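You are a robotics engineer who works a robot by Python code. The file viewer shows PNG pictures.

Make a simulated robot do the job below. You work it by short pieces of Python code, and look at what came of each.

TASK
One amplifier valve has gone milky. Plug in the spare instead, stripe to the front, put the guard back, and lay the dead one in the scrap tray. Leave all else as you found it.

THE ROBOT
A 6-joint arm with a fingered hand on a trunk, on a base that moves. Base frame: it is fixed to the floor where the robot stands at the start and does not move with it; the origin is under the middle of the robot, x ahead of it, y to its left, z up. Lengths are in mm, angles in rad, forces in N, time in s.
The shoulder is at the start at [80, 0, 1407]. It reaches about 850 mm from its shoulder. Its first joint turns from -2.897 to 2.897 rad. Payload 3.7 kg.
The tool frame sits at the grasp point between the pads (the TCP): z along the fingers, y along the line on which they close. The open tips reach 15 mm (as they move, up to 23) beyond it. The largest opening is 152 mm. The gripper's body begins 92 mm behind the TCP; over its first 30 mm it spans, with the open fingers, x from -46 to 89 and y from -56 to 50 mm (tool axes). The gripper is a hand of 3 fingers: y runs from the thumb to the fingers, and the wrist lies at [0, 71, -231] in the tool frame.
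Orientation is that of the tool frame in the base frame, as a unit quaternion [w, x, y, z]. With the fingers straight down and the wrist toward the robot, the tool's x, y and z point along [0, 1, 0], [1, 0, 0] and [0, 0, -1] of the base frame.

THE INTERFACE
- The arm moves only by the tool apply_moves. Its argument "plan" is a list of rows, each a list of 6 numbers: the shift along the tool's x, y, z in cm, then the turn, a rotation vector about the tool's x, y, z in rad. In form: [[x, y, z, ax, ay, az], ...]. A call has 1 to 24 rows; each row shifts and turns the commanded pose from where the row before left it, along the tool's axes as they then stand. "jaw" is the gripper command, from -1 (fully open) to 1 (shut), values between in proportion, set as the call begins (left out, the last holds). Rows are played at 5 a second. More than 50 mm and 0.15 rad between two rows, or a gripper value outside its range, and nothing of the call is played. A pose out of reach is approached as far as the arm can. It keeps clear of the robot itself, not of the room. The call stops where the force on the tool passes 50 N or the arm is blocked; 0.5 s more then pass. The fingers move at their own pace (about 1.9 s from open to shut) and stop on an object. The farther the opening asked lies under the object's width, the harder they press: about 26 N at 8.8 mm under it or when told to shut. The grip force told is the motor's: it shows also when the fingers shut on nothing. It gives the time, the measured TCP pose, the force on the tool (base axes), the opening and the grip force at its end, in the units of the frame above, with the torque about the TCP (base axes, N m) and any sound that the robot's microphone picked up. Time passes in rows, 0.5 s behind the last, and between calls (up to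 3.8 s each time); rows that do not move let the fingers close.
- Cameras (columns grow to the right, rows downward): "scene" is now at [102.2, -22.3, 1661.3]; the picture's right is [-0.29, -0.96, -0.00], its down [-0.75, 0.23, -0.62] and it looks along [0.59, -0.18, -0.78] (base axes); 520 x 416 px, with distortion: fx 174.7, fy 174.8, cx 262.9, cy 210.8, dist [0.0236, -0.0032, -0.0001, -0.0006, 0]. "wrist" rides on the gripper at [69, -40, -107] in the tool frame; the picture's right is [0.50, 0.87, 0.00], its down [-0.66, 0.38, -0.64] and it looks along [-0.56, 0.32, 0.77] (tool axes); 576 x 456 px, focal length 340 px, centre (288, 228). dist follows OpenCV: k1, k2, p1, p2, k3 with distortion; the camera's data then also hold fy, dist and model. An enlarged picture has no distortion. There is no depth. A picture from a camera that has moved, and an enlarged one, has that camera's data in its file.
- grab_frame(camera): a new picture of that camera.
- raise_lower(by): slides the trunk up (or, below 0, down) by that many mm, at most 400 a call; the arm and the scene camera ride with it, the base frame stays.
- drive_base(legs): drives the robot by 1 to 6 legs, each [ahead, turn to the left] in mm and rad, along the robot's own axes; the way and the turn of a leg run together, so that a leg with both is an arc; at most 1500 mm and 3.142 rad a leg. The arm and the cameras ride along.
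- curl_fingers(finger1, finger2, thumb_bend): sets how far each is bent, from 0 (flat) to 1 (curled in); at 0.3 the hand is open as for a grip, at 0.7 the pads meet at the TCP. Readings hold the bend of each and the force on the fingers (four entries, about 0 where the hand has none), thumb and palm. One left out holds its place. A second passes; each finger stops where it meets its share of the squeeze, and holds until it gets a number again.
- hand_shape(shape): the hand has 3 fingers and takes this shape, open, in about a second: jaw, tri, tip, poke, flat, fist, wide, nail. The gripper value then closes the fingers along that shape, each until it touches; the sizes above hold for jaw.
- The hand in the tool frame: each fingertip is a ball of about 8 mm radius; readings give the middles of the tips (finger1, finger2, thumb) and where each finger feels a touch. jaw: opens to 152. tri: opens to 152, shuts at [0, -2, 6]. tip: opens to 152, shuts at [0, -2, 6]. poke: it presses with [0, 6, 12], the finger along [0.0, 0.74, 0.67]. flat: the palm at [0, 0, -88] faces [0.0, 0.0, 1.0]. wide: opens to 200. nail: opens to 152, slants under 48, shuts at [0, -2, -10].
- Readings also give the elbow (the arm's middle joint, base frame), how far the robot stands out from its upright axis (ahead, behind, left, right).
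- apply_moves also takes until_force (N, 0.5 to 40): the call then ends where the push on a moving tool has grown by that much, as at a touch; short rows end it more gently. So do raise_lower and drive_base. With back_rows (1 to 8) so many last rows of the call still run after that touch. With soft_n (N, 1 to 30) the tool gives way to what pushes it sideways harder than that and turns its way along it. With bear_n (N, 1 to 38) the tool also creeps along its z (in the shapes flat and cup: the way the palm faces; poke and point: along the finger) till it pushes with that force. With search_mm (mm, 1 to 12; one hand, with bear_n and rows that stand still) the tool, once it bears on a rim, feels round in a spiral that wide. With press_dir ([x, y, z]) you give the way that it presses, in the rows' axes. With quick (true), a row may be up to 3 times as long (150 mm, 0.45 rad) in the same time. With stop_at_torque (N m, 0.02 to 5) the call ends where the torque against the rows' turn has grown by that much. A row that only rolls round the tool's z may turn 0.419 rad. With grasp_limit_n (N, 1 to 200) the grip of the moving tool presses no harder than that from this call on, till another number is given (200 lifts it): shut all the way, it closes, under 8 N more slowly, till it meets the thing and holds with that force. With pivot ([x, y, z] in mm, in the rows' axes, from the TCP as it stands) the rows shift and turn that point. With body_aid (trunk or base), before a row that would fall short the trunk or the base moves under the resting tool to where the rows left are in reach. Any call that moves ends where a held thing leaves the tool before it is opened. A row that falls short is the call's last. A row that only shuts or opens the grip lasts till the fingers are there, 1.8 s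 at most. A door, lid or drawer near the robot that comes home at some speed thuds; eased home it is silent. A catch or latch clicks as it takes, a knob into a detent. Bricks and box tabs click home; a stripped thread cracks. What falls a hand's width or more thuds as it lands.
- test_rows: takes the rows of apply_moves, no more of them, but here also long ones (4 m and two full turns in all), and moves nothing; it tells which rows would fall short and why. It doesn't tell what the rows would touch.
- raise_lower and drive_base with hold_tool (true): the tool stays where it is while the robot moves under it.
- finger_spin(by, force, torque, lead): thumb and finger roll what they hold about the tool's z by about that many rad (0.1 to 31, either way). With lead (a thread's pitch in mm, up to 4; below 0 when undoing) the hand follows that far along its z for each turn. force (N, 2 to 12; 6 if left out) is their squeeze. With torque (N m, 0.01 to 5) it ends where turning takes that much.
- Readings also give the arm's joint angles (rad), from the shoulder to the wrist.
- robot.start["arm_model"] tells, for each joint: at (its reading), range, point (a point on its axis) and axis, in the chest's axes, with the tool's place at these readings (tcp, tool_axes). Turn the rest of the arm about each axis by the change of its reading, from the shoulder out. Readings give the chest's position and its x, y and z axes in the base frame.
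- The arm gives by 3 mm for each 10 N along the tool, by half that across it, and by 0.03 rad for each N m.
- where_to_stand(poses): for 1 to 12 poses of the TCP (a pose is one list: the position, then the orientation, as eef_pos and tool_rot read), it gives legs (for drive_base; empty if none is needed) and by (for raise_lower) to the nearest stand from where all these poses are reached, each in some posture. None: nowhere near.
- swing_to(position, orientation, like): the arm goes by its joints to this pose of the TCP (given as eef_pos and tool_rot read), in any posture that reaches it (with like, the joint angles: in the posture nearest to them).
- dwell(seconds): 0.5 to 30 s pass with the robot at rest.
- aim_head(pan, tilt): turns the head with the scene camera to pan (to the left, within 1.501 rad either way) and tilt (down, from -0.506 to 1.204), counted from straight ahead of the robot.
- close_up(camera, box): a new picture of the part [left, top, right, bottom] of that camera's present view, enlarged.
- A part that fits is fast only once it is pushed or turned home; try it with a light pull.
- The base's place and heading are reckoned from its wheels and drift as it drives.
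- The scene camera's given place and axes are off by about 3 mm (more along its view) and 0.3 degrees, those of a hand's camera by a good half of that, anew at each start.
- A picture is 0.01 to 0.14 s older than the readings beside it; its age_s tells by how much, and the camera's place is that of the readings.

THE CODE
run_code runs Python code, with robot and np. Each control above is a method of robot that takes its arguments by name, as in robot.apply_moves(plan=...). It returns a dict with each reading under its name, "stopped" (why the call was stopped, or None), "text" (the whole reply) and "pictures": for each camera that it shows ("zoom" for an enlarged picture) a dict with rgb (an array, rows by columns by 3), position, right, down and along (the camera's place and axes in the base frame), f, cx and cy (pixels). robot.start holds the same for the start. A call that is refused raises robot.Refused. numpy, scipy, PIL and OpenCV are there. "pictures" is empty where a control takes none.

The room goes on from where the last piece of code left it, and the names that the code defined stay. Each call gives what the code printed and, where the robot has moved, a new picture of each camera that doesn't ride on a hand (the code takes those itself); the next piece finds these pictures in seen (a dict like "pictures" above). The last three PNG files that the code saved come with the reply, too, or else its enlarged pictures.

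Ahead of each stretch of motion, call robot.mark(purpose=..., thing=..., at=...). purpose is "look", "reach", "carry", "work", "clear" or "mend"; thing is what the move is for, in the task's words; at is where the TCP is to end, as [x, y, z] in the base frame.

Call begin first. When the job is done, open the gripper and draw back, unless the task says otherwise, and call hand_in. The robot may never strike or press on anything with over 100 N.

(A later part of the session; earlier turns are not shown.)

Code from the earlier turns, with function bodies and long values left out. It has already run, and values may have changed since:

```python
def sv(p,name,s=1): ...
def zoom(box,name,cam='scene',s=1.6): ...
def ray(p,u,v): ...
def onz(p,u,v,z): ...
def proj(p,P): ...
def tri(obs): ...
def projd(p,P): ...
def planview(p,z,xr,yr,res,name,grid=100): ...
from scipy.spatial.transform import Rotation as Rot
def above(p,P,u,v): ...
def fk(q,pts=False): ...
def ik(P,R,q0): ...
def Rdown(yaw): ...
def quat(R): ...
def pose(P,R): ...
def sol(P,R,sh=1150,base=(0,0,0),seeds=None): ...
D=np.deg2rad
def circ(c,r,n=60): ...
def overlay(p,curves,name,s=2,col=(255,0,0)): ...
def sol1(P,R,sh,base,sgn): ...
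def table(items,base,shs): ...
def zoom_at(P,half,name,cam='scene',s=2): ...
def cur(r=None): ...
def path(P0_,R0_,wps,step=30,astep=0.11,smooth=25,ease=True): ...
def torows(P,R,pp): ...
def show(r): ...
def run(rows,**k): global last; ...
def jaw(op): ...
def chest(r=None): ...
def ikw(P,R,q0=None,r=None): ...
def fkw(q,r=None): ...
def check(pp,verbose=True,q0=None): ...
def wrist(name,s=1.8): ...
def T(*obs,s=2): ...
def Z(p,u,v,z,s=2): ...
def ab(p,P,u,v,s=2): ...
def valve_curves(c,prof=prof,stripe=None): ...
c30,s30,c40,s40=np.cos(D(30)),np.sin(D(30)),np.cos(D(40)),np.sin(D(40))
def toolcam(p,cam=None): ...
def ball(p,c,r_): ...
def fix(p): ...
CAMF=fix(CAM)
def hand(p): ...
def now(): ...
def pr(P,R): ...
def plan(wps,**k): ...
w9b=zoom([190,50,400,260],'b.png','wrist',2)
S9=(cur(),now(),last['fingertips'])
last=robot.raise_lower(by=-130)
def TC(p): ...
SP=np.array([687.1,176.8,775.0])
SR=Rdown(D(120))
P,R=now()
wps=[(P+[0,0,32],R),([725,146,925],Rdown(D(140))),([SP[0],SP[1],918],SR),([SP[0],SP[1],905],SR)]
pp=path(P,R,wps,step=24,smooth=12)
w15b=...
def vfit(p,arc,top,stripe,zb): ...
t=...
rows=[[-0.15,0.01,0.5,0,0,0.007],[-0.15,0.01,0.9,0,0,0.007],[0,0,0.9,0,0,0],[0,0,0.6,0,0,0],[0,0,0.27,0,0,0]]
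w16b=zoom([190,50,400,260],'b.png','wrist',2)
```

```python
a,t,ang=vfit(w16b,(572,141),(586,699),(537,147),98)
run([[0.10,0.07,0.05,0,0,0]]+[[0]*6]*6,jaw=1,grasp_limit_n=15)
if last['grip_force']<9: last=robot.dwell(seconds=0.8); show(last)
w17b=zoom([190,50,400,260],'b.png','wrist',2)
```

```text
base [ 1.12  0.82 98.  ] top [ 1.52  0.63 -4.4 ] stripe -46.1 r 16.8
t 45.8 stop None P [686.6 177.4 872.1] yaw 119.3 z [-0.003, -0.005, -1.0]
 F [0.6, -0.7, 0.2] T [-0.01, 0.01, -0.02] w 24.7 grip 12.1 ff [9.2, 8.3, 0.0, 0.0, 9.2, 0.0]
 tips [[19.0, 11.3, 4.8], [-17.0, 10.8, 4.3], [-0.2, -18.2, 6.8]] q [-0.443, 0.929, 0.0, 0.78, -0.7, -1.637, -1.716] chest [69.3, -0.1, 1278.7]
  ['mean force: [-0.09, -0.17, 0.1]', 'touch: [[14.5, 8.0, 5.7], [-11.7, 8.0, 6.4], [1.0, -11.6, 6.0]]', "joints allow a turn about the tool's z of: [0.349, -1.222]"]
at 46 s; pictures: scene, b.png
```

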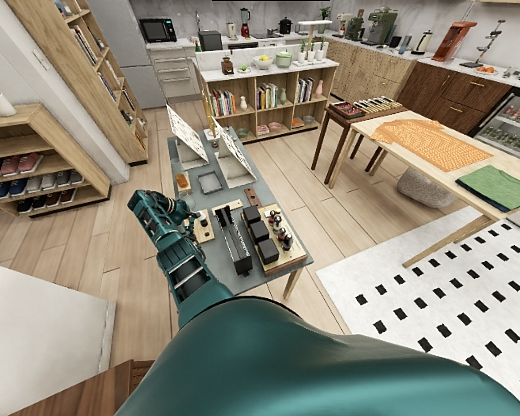

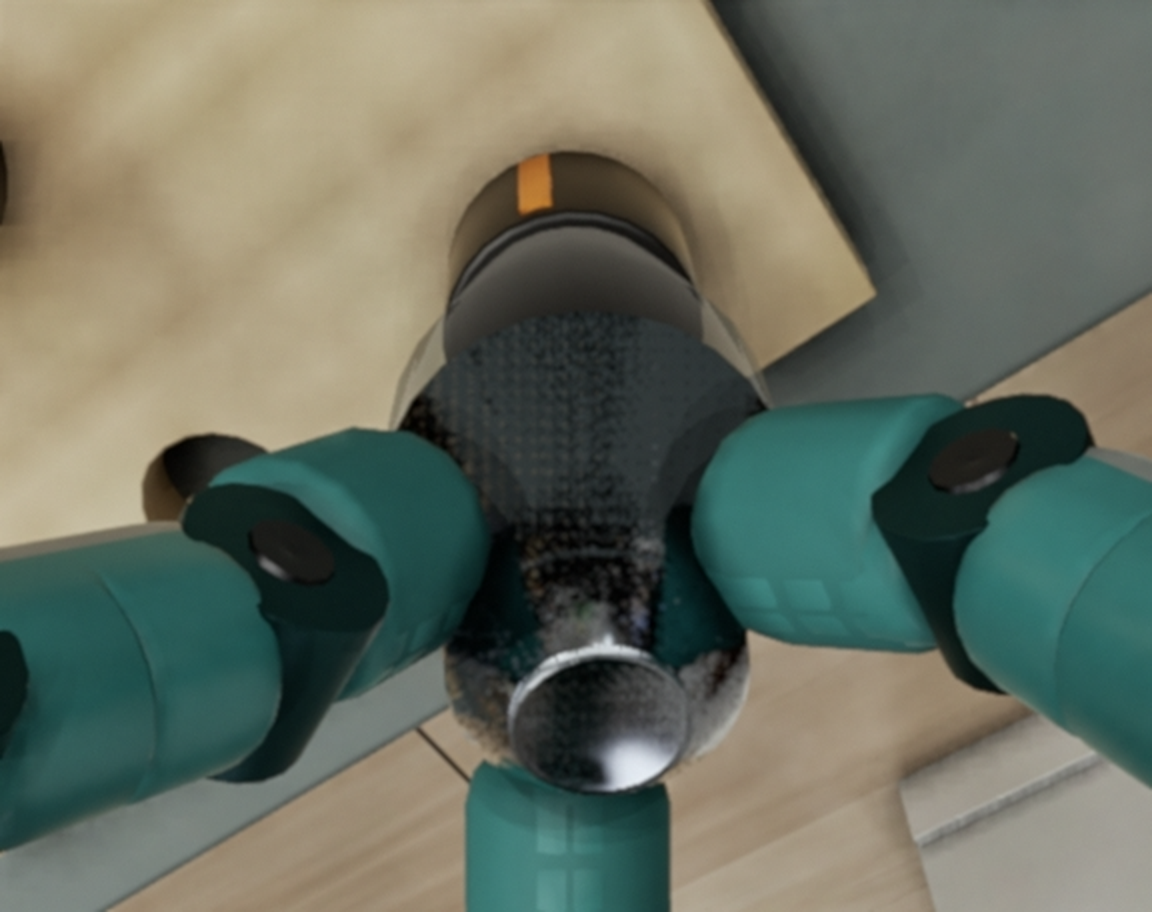

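```python
P,R=now()
wps=[(P+[0,0,25],R),(P+[1,-6,100],Rdown(D(122))),([690,110,1030],Rdown(D(127))),([691,-20,1036],Rdown(D(133))),([691,-165,1026],Rdown(D(137))),([690.6,-208.5,1000],Rdown(D(138.2))),([690.6,-208.5,955],Rdown(D(138.2)))]
pp=path(P,R,wps,step=30,smooth=16); check(pp); rows=torows(P,R,pp); t=robot.test_rows(plan=rows)['text']; print(len(rows),t)
```

```text
[688. 177. 886.] [-0.44  0.93  0.    0.82 -0.7  -1.67 -1.74] 0.0 [ 416.  126. 1103.]
[688. 176. 911.] [-0.44  0.94  0.    0.9  -0.71 -1.73 -1.81] 0.0 [ 417.  126. 1105.]
[688. 174. 939.] [-0.44  0.95  0.    0.98 -0.71 -1.79 -1.89] 0.0 [ 420.  126. 1109.]
[689. 170. 967.] [-0.43  0.97  0.    1.05 -0.72 -1.84 -1.96] 0.0 [ 424.  126. 1115.]
[689. 154. 989.] [-0.4   0.97  0.    1.14 -0.72 -1.87 -2.06] 0.0 [ 427.  118. 1115.]
[ 690.  133. 1009.] [-0.36  0.97  0.    1.22 -0.72 -1.9  -2.16] 0.0 [ 431.  107. 1115.]
[ 690.  110. 1026.] [-0.32  0.97  0.    1.29 -0.7  -1.91 -2.26] 0.0 [ 436.   96. 1116.]
[ 690.   83. 1031.] [-0.27  0.96  0.    1.35 -0.68 -1.91 -2.33] 0.0 [ 438.   80. 1111.]
[ 690.   54. 1033.] [-0.22  0.94  0.    1.41 -0.65 -1.9  -2.4 ] 0.0 [ 439.   63. 1105.]
[ 691.   26. 1034.] [-0.16  0.92  0.    1.45 -0.61 -1.89 -2.47] 0.0 [ 439.   46. 1101.]
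[ 691.   -3. 1035.] [-0.1   0.92  0.    1.47 -0.57 -1.87 -2.53] 0.0 [ 440.   29. 1099.]
[ 691.  -32. 1035.] [-0.04  0.91  0.    1.49 -0.53 -1.85 -2.58] 0.0 [ 440.   11. 1097.]
[ 691.  -61. 1033.] [ 0.02  0.9   0.    1.5  -0.49 -1.83 -2.63] 0.0 [ 439.   -6. 1095.]
[ 691.  -89. 1031.] [ 0.08  0.9   0.    1.49 -0.44 -1.8  -2.67] 0.0 [ 438.  -23. 1094.]
[ 691. -118. 1029.] [ 0.14  0.9   0.    1.48 -0.4  -1.77 -2.71] 0.0 [ 436.  -40. 1095.]
[ 691. -147. 1027.] [ 0.2   0.91  0.    1.45 -0.35 -1.73 -2.75] 0.0 [ 434.  -57. 1097.]
[ 691. -174. 1020.] [ 0.25  0.91  0.    1.42 -0.31 -1.68 -2.79] 0.0 [ 431.  -73. 1097.]
[ 691. -198. 1005.] [ 0.3   0.9   0.    1.37 -0.27 -1.62 -2.81] 0.0 [ 425.  -85. 1094.]
[ 691. -208.  982.] [ 0.32  0.87  0.    1.34 -0.26 -1.55 -2.82] 0.0 [ 418.  -89. 1085.]
[ 691. -208.  964.] [ 0.32  0.84  0.    1.32 -0.26 -1.51 -2.8 ] 0.0 [ 413.  -87. 1077.]
[ 691. -208.  955.] [ 0.32  0.83  0.    1.31 -0.26 -1.49 -2.8 ] 0.0 [ 411.  -86. 1074.]
21 every row is in reach
fingertips at the last pose, as now bent (base frame): [[669.0, -215.0, 950.0], [694.0, -189.0, 950.0], [703.0, -220.0, 949.0]]
at 46 s; pictures: scene
```

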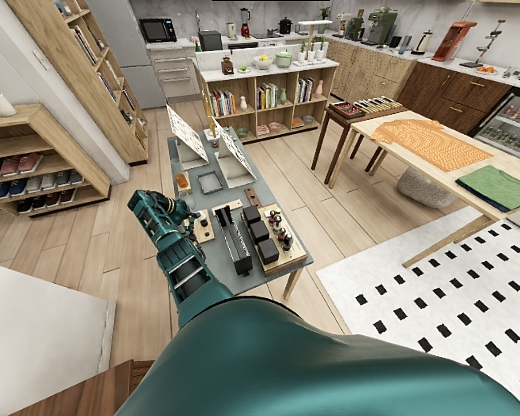

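```python
robot.mark(purpose='carry',thing='spare valve',at=[690.6,-208.5,926])
run(rows,grasp_limit_n=22); pr(*now())
w18=wrist('a.png'); w18b=zoom([190,50,400,260],'b.png','wrist',2); w18c=zoom([245,45,345,125],'c.png','wrist',2)
```

```text
t 50.5 stop None P [ 690.1 -208.2  953.5] yaw 138.1 z [0.003, -0.001, -1.0]
 F [0.0, 0.4, -0.7] T [0.02, 0.01, -0.02] w 24.5 grip 21.6 ff [19.9, 18.2, 0.0, 0.1, 18.8, 0.1]
 tips [[19.0, 11.3, 4.8], [-16.1, 9.0, 5.0], [0.0, -16.6, 5.1]] q [0.321, 0.824, 0.0, 1.319, -0.26, -1.487, -2.796] chest [69.4, -0.4, 1278.8]
  ['touch: [[13.9, 8.1, 5.3], [-12.2, 8.4, 4.8], [0.9, -11.3, 5.6]]', "joints allow a turn about the tool's z of: [1.396, -0.175]"]
hand [ 690.6  -207.79  954.  ] yaw 138.11 z [0.0029, 0.002, -1.0]
at 50 s; pictures: scene, a.png, b.png, c.png
```

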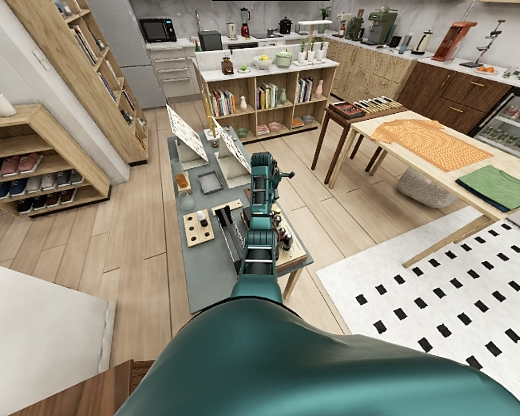

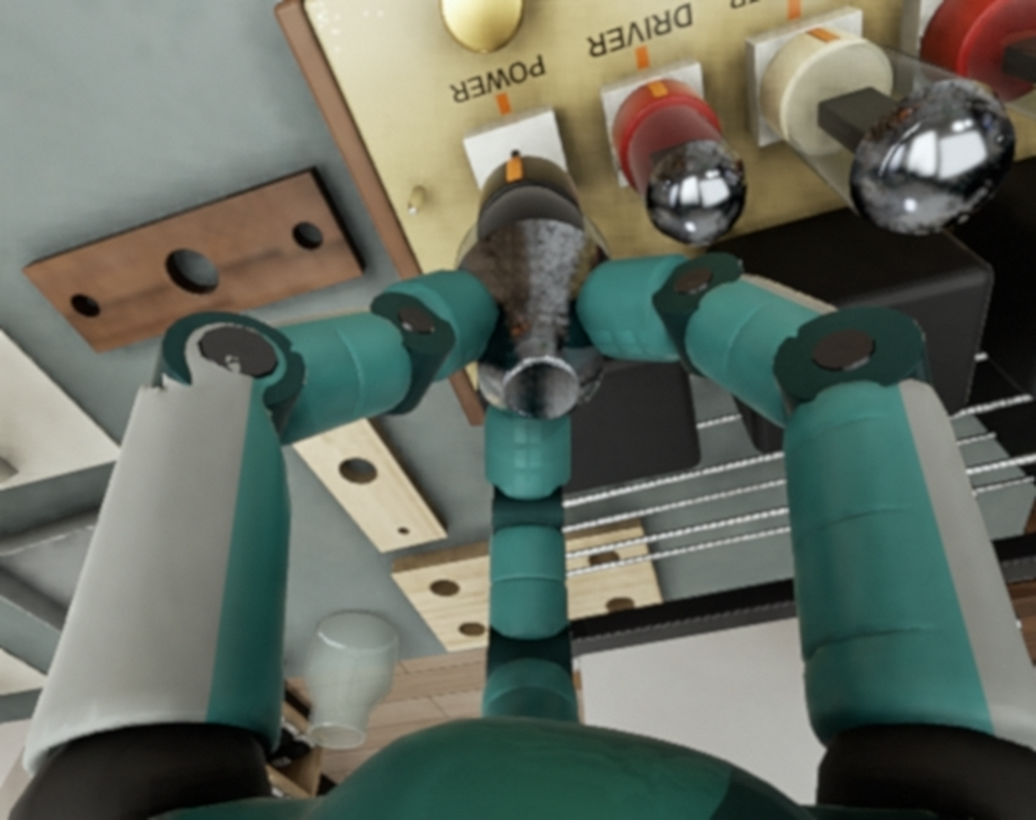

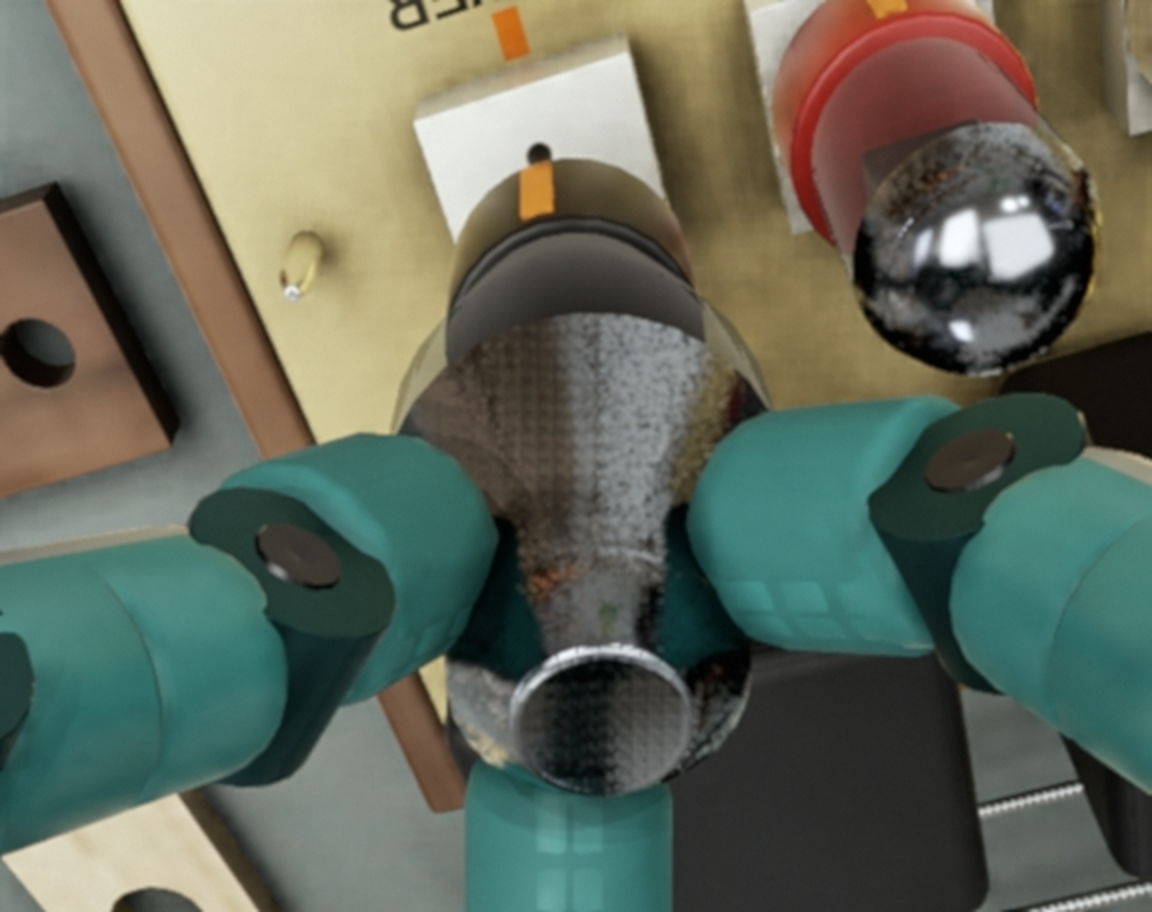

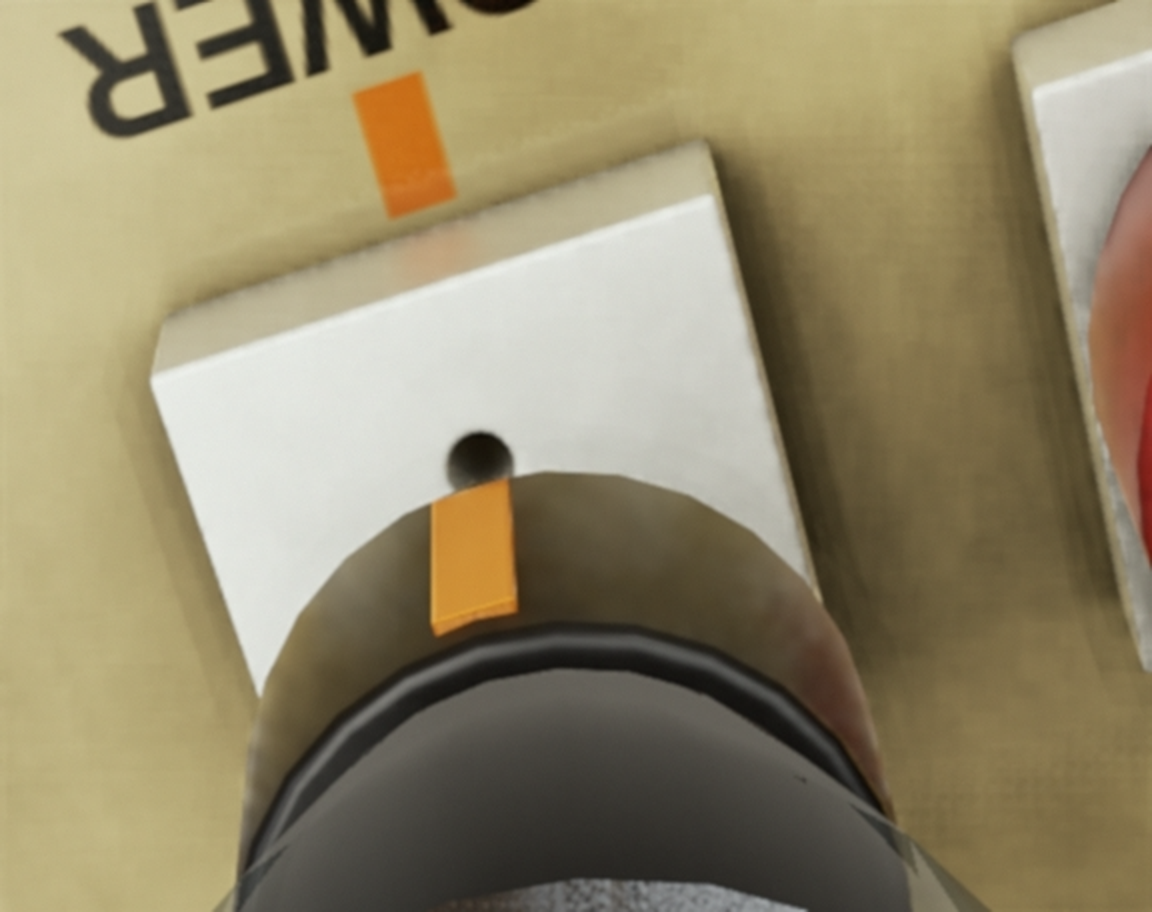

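```python
k1=Z(TC(w9b),411,184,97.3); k2=Z(TC(w9b),649,108,97.3); Ls=np.linalg.norm(k1-k2); print('ref',k1,k2,Ls)
def sock(p,c1,c2,L=None):
    L=L or Ls
    z=120
    for _ in range(5):
        a=Z(TC(p),*c1,z); b=Z(TC(p),*c2,z); z=CAMF['position'][2]+(z-CAMF['position'][2])*L/np.linalg.norm(a-b)
    return a,b
def sock_at(p,c1,c2,z):
    a=Z(TC(p),*c1,z); b=Z(TC(p),*c2,z); u=(b-a)/np.linalg.norm(b-a); n=np.array([-u[1],u[0],0])
    if n@np.array([c30,-s30,0])>0: n=-n
    c=(a+b)/2+n*16.7
    print('socket centre',c,'front az %.1f'%np.degrees(np.arctan2(-n[1],-n[0])),'L %.2f'%np.linalg.norm(b-a)); return c
sock_at(w9b,(411,184),(649,108),97.3)
for z in (124,125,126,127): sock_at(w18c,(151,381),(713,194),z)
sock_at(w18b,(415,125),(631,53),125.5)
print('hole',Z(TC(w18c),480,461,125.5))
vfit(w9b,(563,147),(573,711),(527,152),97.3)
for zb_ in (96,97,98): vfit(w18b,(571,159),(602,720),(536,164),zb_)
def stripe_dir(p,a,b,z):
    A=Z(TC(p),*a,z);B=Z(TC(p),*b,z); u=B-A; return np.degrees(np.arctan2(-u[0],u[1])),(A+B)/2
print(stripe_dir(w18c,(432,504),(509,479),95.2), stripe_dir(w18c,(433,622),(516,598),74))
```

```text
ref [ -0.27 -23.53  97.3 ] [24.11 -0.84 97.3 ] 33.30877822756551
socket centre [ 0.54  0.04 97.3 ] front az -47.1 L 33.31
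socket centre [ -0.09  -1.2  124.  ] front az -47.3 L 33.15
socket centre [ -0.34  -1.08 125.  ] front az -47.3 L 33.29
socket centre [ -0.58  -0.95 126.  ] front az -47.3 L 33.43
socket centre [ -0.82  -0.83 127.  ] front az -47.3 L 33.58
socket centre [ -0.44  -0.75 125.5 ] front az -47.3 L 33.67
hole [  4.19  -6.07 125.5 ]
base [ 0.03  0.06 97.3 ] top [ 0.27  0.03 -5.1 ] stripe -46.4 r 17.0
base [-0.42  1.55 96.  ] top [ 1.53  2.19 -6.4 ] stripe -46.0 r 16.9
base [-0.69  1.72 97.  ] top [ 0.88  2.62 -5.4 ] stripe -46.0 r 16.9
base [-0.95  1.89 98.  ] top [ 0.23  3.05 -4.4 ] stripe -46.1 r 16.9
(np.float64(-47.469437681588786), array([ 10.87, -10.35,  95.2 ])) (np.float64(-45.950830272028), array([ 12.25, -10.79,  74.  ]))
at 50 s; pictures: none, as the robot has not moved
```

```python
def prow(shift,rv,piv,n=1):
    Rr=Rot.from_rotvec(np.array(rv)/n).as_matrix(); piv=np.array(piv,float)
    d=np.array(shift,float)/n+piv-Rr@piv
    return [[float(v) for v in np.r_[d/10,np.array(rv)/n]]]*n
rows=prow([-0.07,-2.7,7],[-0.0107,0.016,-0.0105],[-0.87,1.62,109],2)+[[0.004,0.002,0.25,0,0,0],[0.002,0.001,0.15,0,0,0]]
run(rows,until_force=3); pr(*now())
w19b=zoom([190,50,400,260],'b.png','wrist',2); w19c=zoom([245,45,345,125],'c.png','wrist',2)
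```

```text
t 51.8 stop None P [ 694.3 -210.6  943.1] yaw 138.8 z [-0.013, -0.01, -1.0]
 F [-0.5, -0.3, -0.5] T [-0.02, 0.01, 0.0] w 24.7 grip 22.1 ff [20.0, 18.1, 0.0, 0.0, 19.4, 0.0]
 tips [[19.0, 11.3, 4.8], [-16.1, 9.0, 5.0], [0.0, -16.6, 5.1]] q [0.316, 0.833, 0.0, 1.257, -0.267, -1.445, -2.8] chest [69.5, -0.2, 1278.8]
  ['touch: [[13.7, 8.2, 5.2], [-12.4, 8.9, 5.5], [0.9, -12.3, 6.5]]', "joints allow a turn about the tool's z of: [1.222, -0.175]"]
hand [ 694.92 -208.96  944.36] yaw 138.87 z [-0.0142, -0.0081, -0.9999]
at 52 s; pictures: scene, b.png, c.png
```

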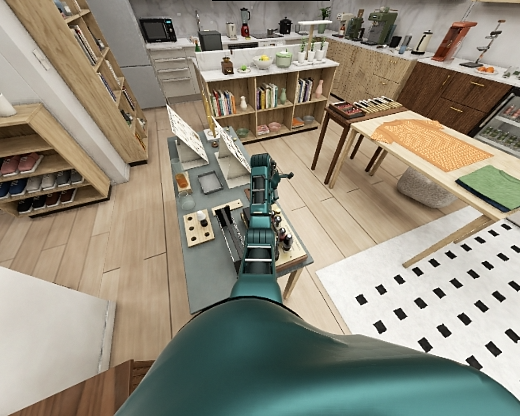

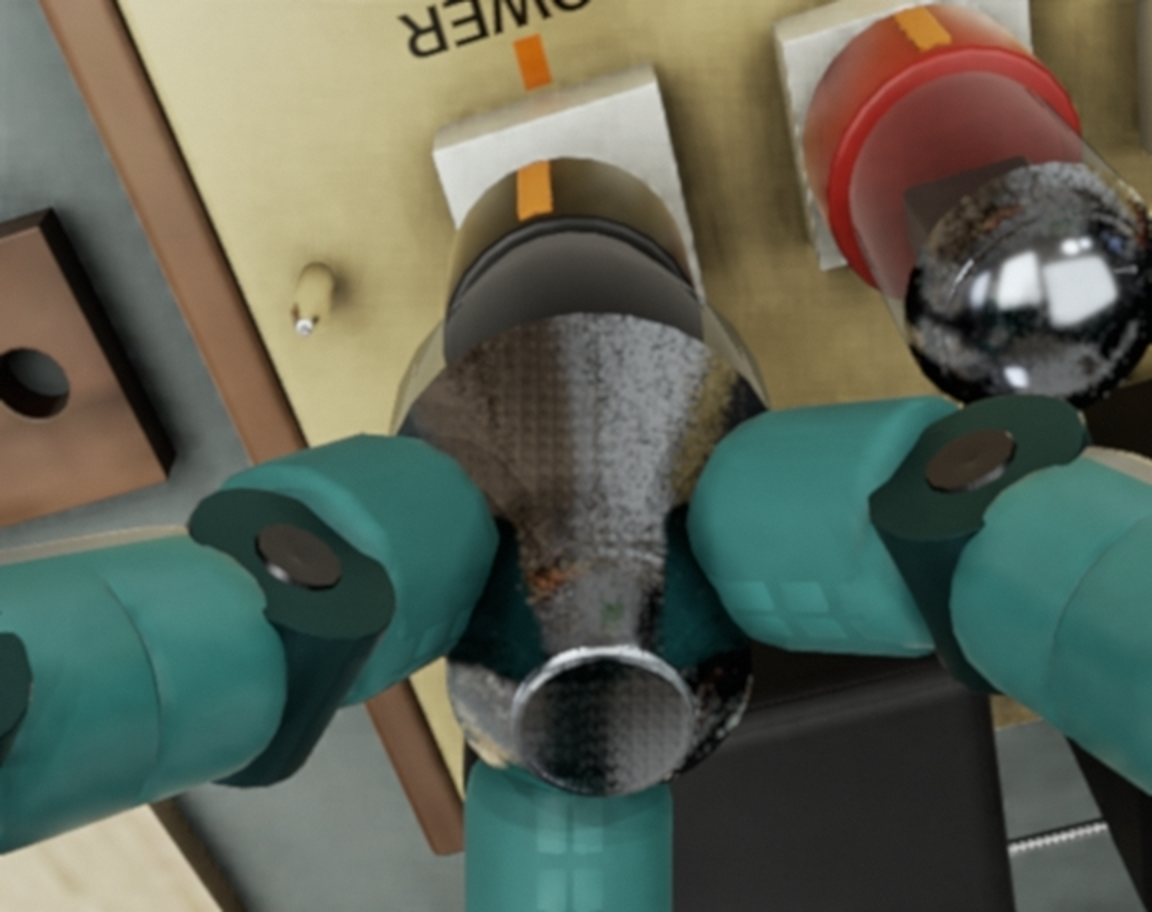

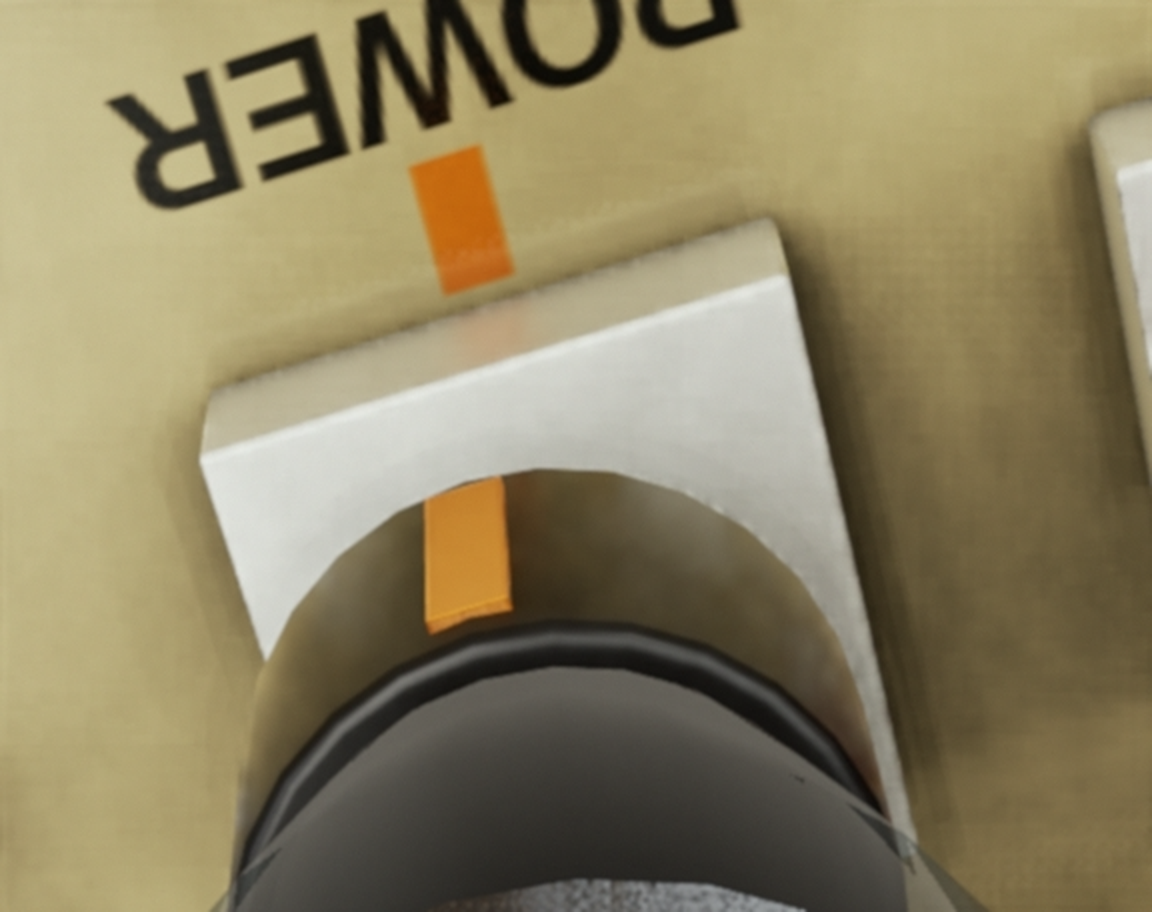

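```python
def sock2(p,c1,c2,zc,nrm):
    # plane through (0,0,zc) with normal nrm (tool frame)
    out=[]
    for c in (c1,c2):
        o,d=ray(TC(p),(c[0]+0.5)/2-0.5,(c[1]+0.5)/2-0.5); out.append(o+d*((np.array([0,0,zc])-o)@nrm)/(d@nrm))
    a,b=out; u=(b-a)/np.linalg.norm(b-a); n=np.cross(nrm,u)
    if n@np.array([c30,-s30,0])>0: n=-n
    c=(a+b)/2+n*16.7; print('socket',c,'front az %.1f'%np.degrees(np.arctan2(-n[1],-n[0])),'L %.2f'%np.linalg.norm(b-a)); return c
P,R=now(); dn=(R.T@[0,0,-1]+cur()[1].T@[0,0,-1])/2; print(dn.round(4).tolist())
for z in (114,115,116): sock2(w19c,(200,460),(788,275),z,dn)
dn0=(S9[0][1].T@[0,0,-1]+S9[1][1].T@[0,0,-1])/2; print(dn0.round(4).tolist()); sock2(w9b,(411,184),(649,108),97.3,dn0)
vfit(w19b,(568,158),(604,721),(534,163),97)
```

```text
[-0.0158, -0.0042, 0.9999]
socket [  0.24   2.37 114.01] front az -46.4 L 33.37
socket [ -0.01   2.51 115.01] front az -46.4 L 33.52
socket [ -0.26   2.66 116.01] front az -46.4 L 33.67
[-0.003, 0.0019, 1.0]
socket [ 0.52  0.05 97.3 ] front az -47.0 L 33.32
base [-0.78  1.31 97.  ] top [ 0.87  2.83 -5.4 ] stripe -45.6 r 16.9
at 52 s; pictures: none, as the robot has not moved
```

```python
robot.mark(purpose='work',thing='spare valve',at=[693.5,-209.5,926])
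rows=prow([0.8,1.27,0.5],[-0.007,0,0],[-1,1.1,110],1)+[[0]*6]+[[float(v) for v in np.r_[dn*0.13,0,0,0]]]*14
run(rows,until_force=4); pr(*now())
w20b=zoom([190,50,400,260],'b.png','wrist',2); w20c=zoom([245,55,345,135],'c.png','wrist',2)
```

```text
t 54.5 stop stopped in row 11: the force on the tool changed by as much as was asked; the commanded pose now lies on the row's line, as far along as the tool got P [ 691.9 -209.4  935. ] yaw 138.8 z [-0.021, -0.007, -1.0]
 F [-0.4, 0.1, 0.9] T [-0.03, 0.01, 0.02] w 24.6 grip 22.1 ff [21.2, 18.2, 0.0, 0.0, 19.6, 0.0]
 tips [[18.4, 11.0, 5.5], [-16.1, 9.0, 5.0], [0.0, -16.6, 5.1]] q [0.316, 0.826, 0.0, 1.244, -0.267, -1.433, -2.796] chest [69.1, -0.2, 1278.7]
  ['touch: [[13.8, 7.9, 4.5], [-12.1, 8.3, 5.2], [0.7, -11.7, 6.1]]', "joints allow a turn about the tool's z of: [1.222, -0.175]", "stopped in row 11: the force on the tool changed by as much as was asked; the commanded pose now lies on the row's line, as far along as the tool got"]
hand [ 692.8  -208.44  936.2 ] yaw 138.86 z [-0.021, -0.0051, -0.9998]
at 54 s; pictures: scene, b.png, c.png
```

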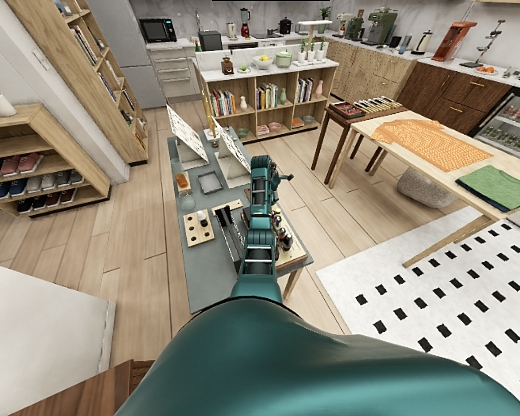

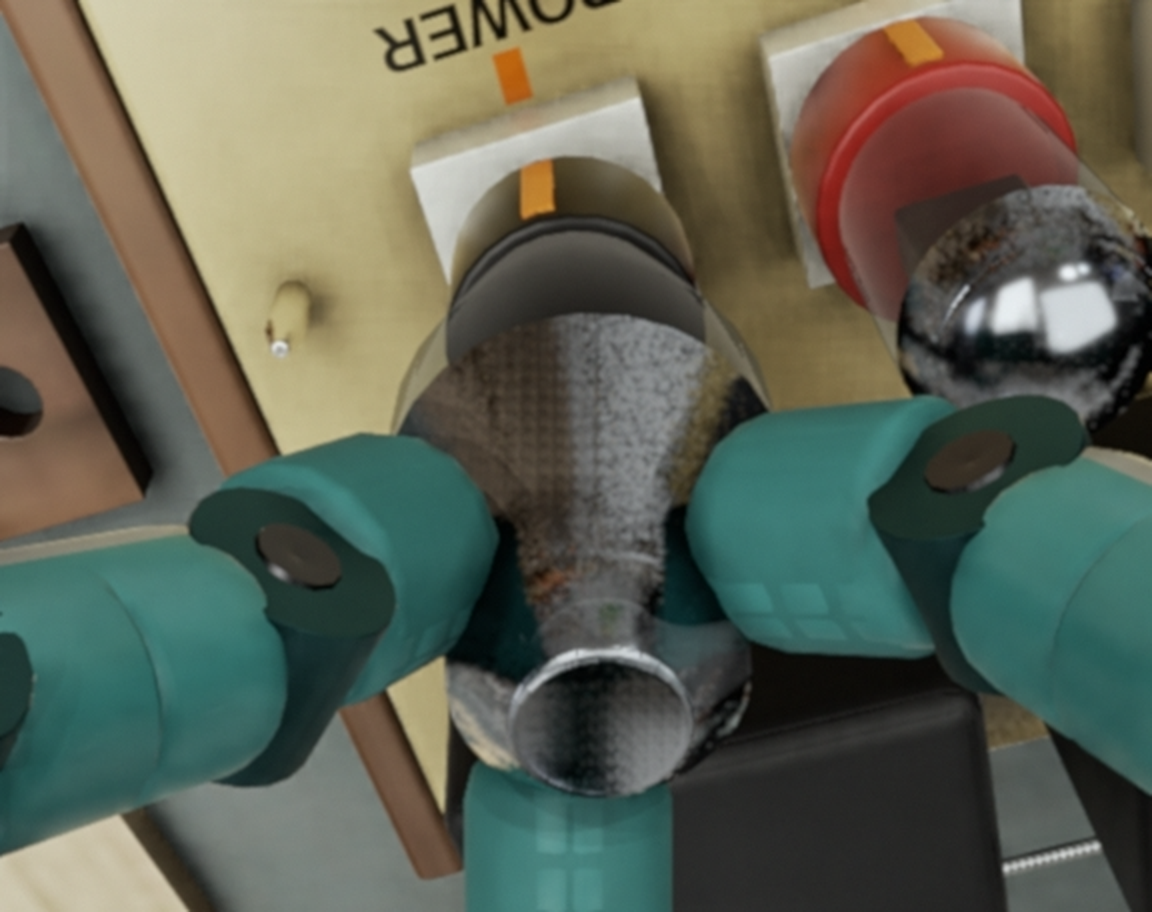

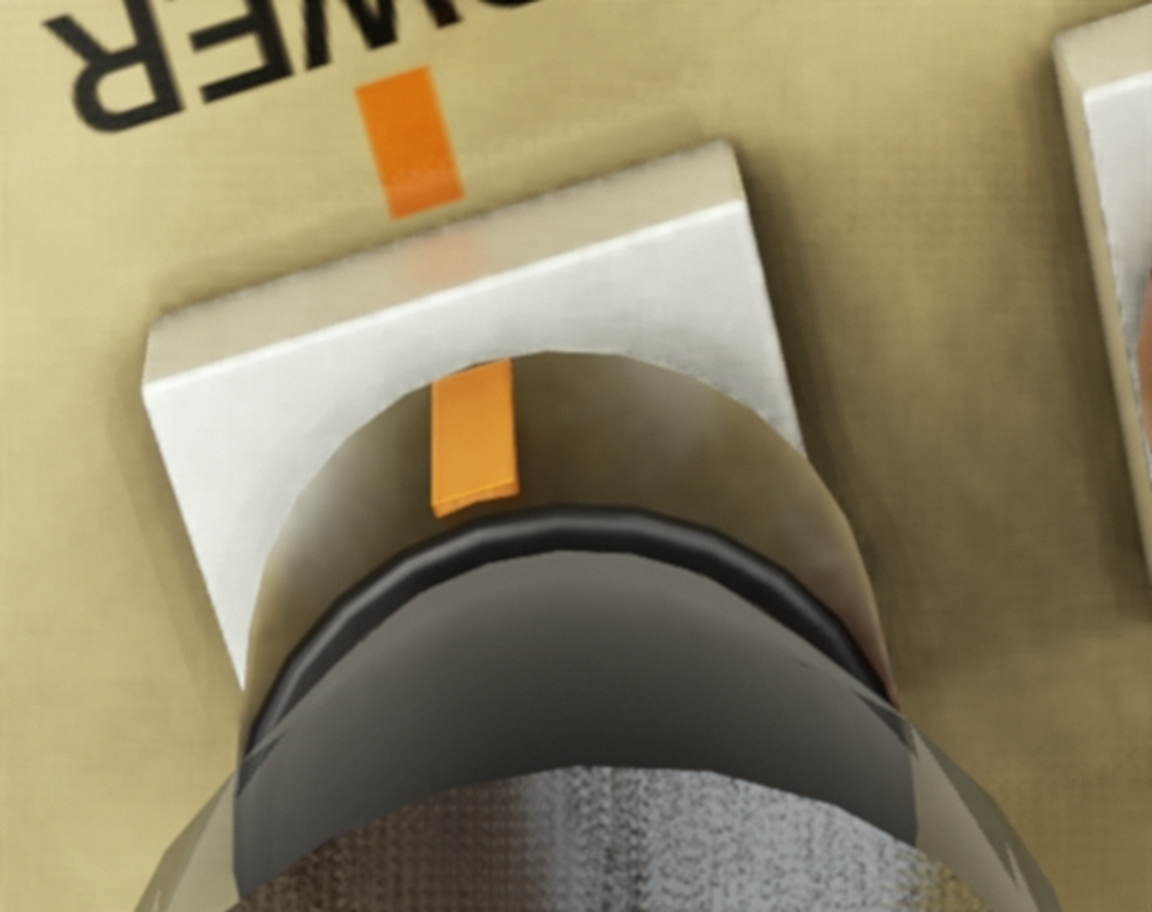

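```python
P,R=now(); dn=(R.T@[0,0,-1]+cur()[1].T@[0,0,-1])/2; print(dn.round(4).tolist())
for z in (105,106,107): sock2(w20c,(142,387),(745,201),z,dn)
vfit(w20b,(571,157),(602,723),(537,162),96.7)
```

```text
[-0.0184, -0.0117, 0.9998]
socket [ -0.63  -0.29 104.98] front az -46.1 L 33.04
socket [ -0.9   -0.15 105.98] front az -46.1 L 33.20
socket [ -1.16  -0.02 106.98] front az -46.1 L 33.35
base [-0.39  1.54 96.7 ] top [ 0.79  2.67 -5.7 ] stripe -45.6 r 16.9
at 54 s; pictures: none, as the robot has not moved
```

```python
run([[-0.04,-0.06,-0.06,0,0,0],[-0.04,-0.055,0,0,0,0],[0]*6]); pr(*now())
w21b=zoom([190,50,400,260],'b.png','wrist',2); w21c=zoom([245,55,345,135],'c.png','wrist',2)
```

```text
t 55.6 stop None P [ 694.9 -210.4  935.6] yaw 138.8 z [-0.022, -0.005, -1.0]
 F [0.3, -1.6, -1.2] T [0.04, 0.01, -0.03] w 24.6 grip 21.9 ff [21.3, 18.1, 0.0, 0.1, 19.4, 0.0]
 tips [[18.4, 11.0, 5.5], [-16.1, 9.0, 5.0], [0.0, -16.6, 5.1]] q [0.316, 0.829, 0.0, 1.234, -0.267, -1.429, -2.796] chest [69.4, -0.3, 1278.7]
  ['touch: [[14.0, 8.5, 5.2], [-12.6, 8.5, 5.0], [1.7, -11.9, 6.4]]', "joints allow a turn about the tool's z of: [1.222, -0.175]"]
hand [ 693.99 -210.21  935.12] yaw 138.88 z [-0.0227, -0.0058, -0.9997]
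at 56 s; pictures: scene, b.png, c.png
```

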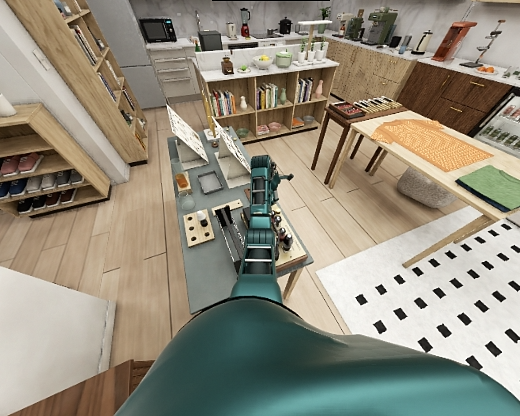

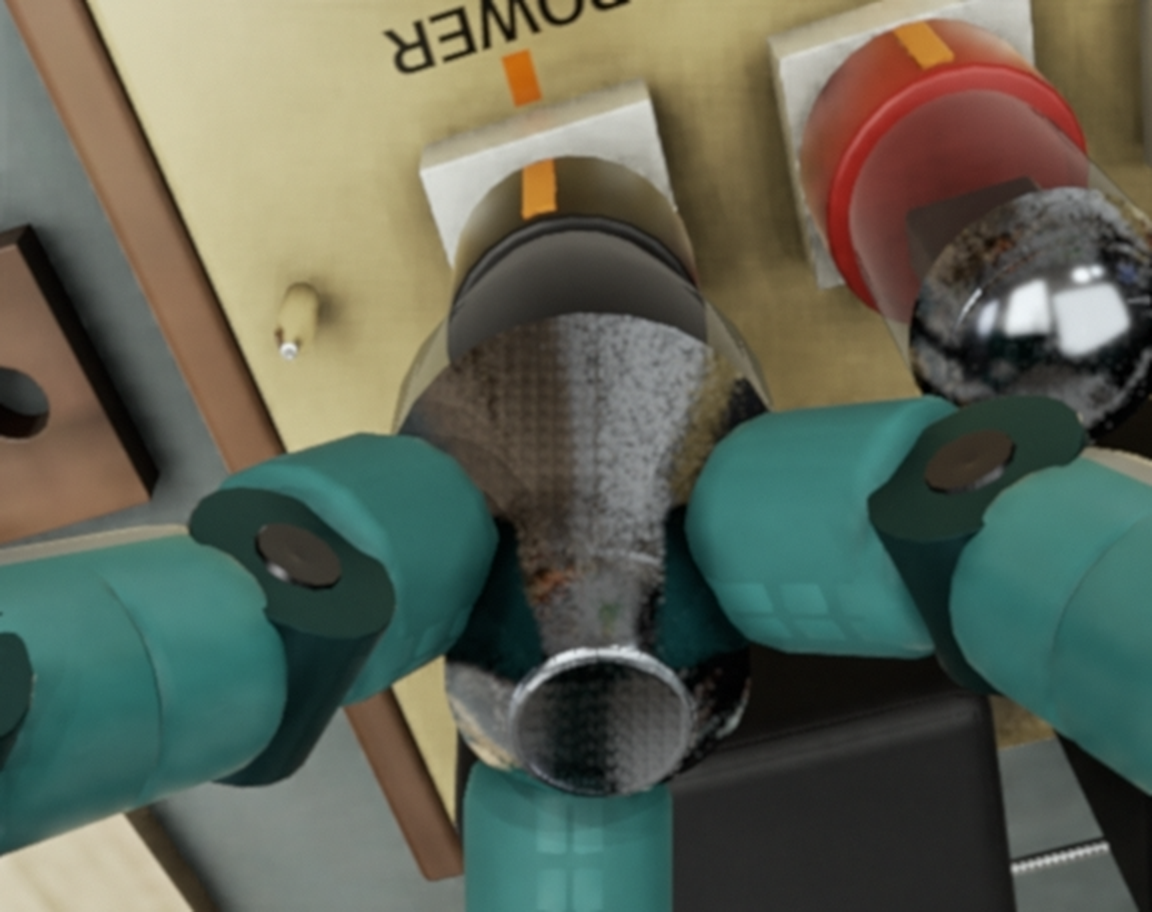

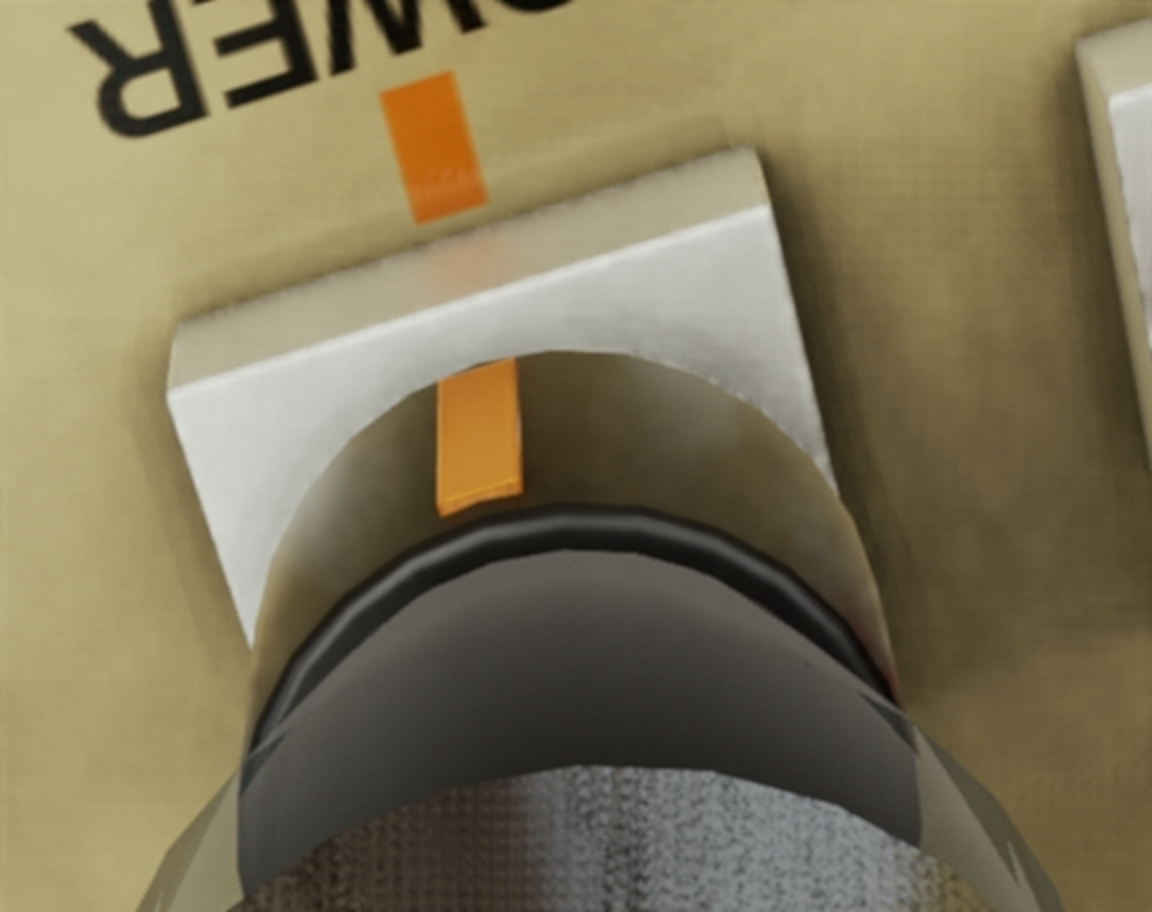

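```python
P,R=now(); dn=(R.T@[0,0,-1]+cur()[1].T@[0,0,-1])/2
c=sock2(w21c,(166,393),(769,206),106.5,dn); a,t,_=vfit(w21b,(573,157),(601,721),(539,161),96.7)
pin=a+(a-t)/102.4*9.8; off=c-[0.52,0,0]-pin; print(off)
rows=[[off[0]/10,off[1]/10,0,0,0,0],[0]*6]+[[float(v) for v in np.r_[dn*0.12,0,0,0]]]*11
run(rows,until_force=7); pr(*now())
w22b=zoom([190,50,400,260],'b.png','wrist',2); w22c=zoom([245,55,345,135],'c.png','wrist',2)
```

```text
socket [ -0.62   1.17 106.5 ] front az -46.2 L 33.29
base [-0.25  1.77 96.7 ] top [ 0.94  2.47 -5.7 ] stripe -45.5 r 17.0
[-0.78 -0.53  0.  ]
t 58.7 stop stopped in row 13: the force on the tool changed by as much as was asked; the commanded pose now lies on the row's line, as far along as the tool got P [ 694.8 -210.2  928.9] yaw 138.9 z [-0.021, -0.007, -1.0]
 F [1.5, 0.4, 1.2] T [0.01, -0.03, 0.0] w 24.6 grip 21.6 ff [21.4, 18.5, 0.1, 0.1, 19.5, 0.0]
 tips [[18.4, 11.0, 5.5], [-16.1, 9.0, 5.0], [0.0, -16.6, 5.1]] q [0.318, 0.826, 0.0, 1.218, -0.267, -1.41, -2.791] chest [69.0, -0.1, 1278.7]
  ['touch: [[13.5, 7.8, 5.1], [-12.9, 7.9, 5.4], [1.2, -11.7, 6.4]]', "joints allow a turn about the tool's z of: [1.222, -0.175]", "stopped in row 13: the force on the tool changed by as much as was asked; the commanded pose now lies on the row's line, as far along as the tool got"]
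hand [ 694.91 -209.29  929.72] yaw 138.84 z [-0.0221, -0.0046, -0.9997]
at 59 s; pictures: scene, b.png, c.png
```

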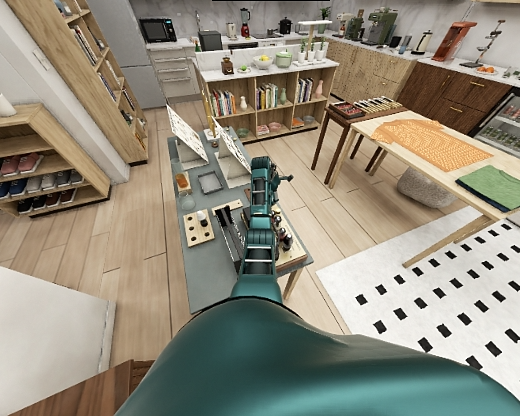

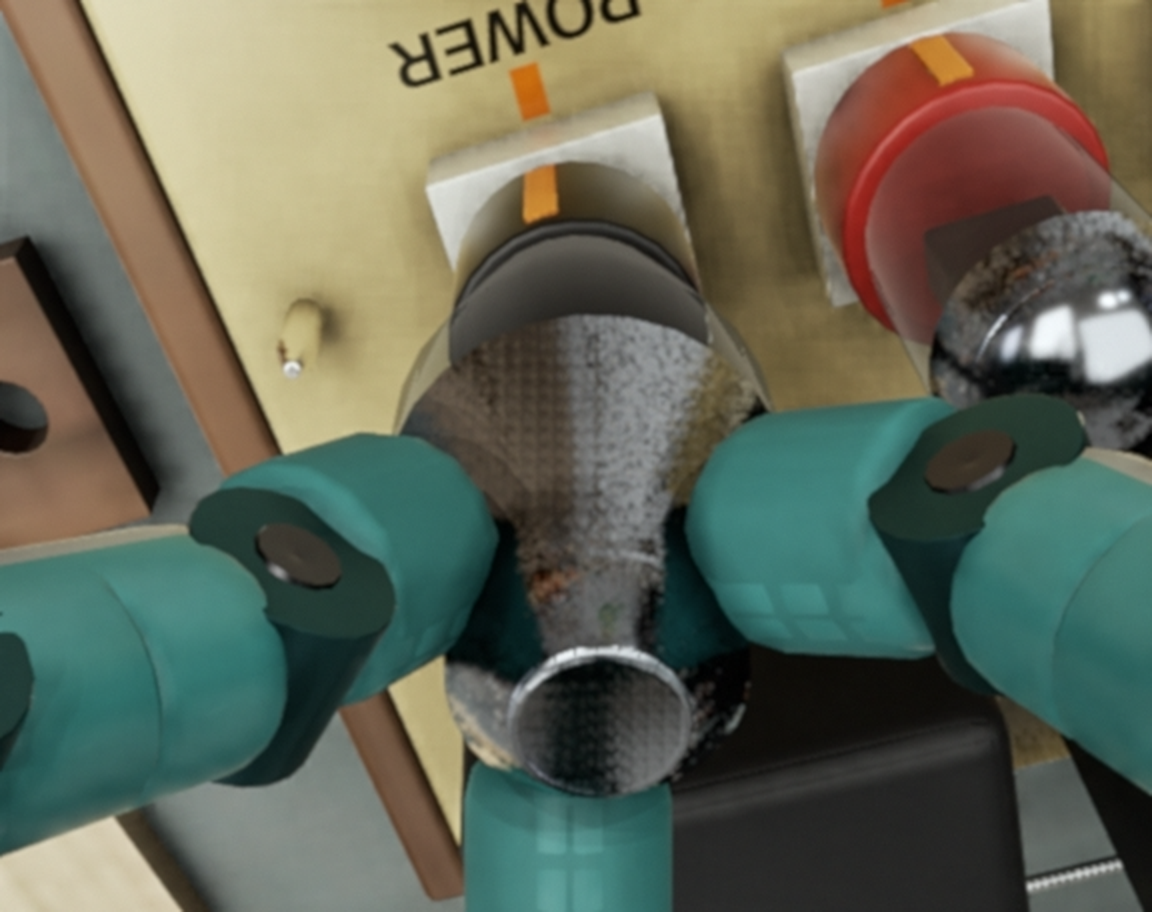

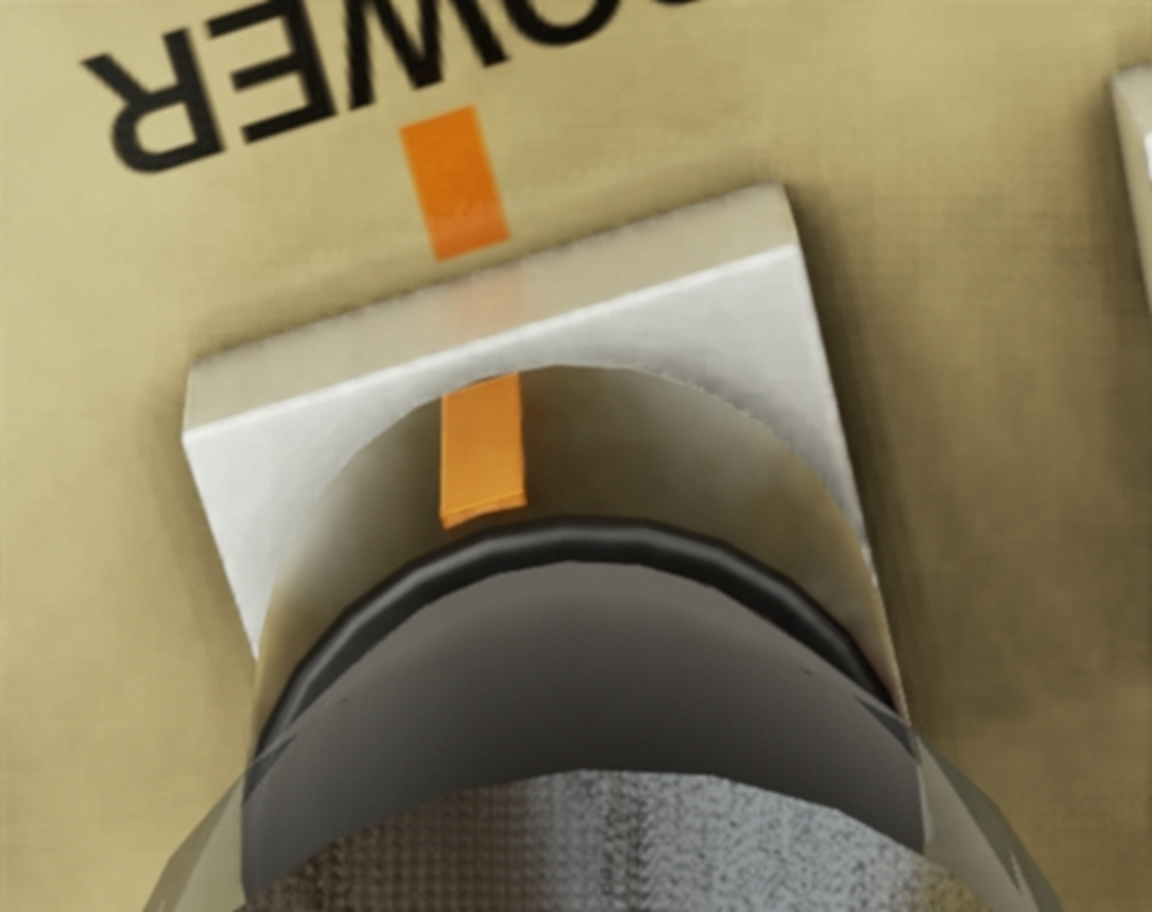

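```python
P,R=now(); dn=(R.T@[0,0,-1]+cur()[1].T@[0,0,-1])/2
rows=[[float(v) for v in np.r_[dn*0.12,0,0,0]]]*11
run(rows,until_force=21); pr(*now())
w23b=zoom([190,50,400,260],'b.png','wrist',2); w23c=zoom([245,55,345,135],'c.png','wrist',2)
```

```text
t 61.4 stop None P [ 693.9 -210.9  922.9] yaw 138.8 z [-0.013, -0.01, -1.0]
 F [-0.6, 1.0, 12.8] T [0.01, 0.03, -0.02] w 25.0 grip 22.2 ff [23.2, 19.8, 0.0, 0.0, 20.6, 0.0]
 tips [[18.4, 11.0, 5.5], [-16.1, 9.0, 5.0], [0.0, -16.6, 5.1]] q [0.316, 0.815, 0.0, 1.211, -0.271, -1.386, -2.784] chest [67.6, 0.7, 1277.5]
  ['touch: [[14.1, 8.0, 5.0], [-12.2, 7.5, 4.8], [1.5, -11.7, 6.5]]', "joints allow a turn about the tool's z of: [1.222, -0.175]", 'heard: snap']
hand [ 695.25 -210.27  922.26] yaw 138.81 z [-0.0138, -0.0081, -0.9999]
at 61 s; pictures: scene, b.png, c.png
```

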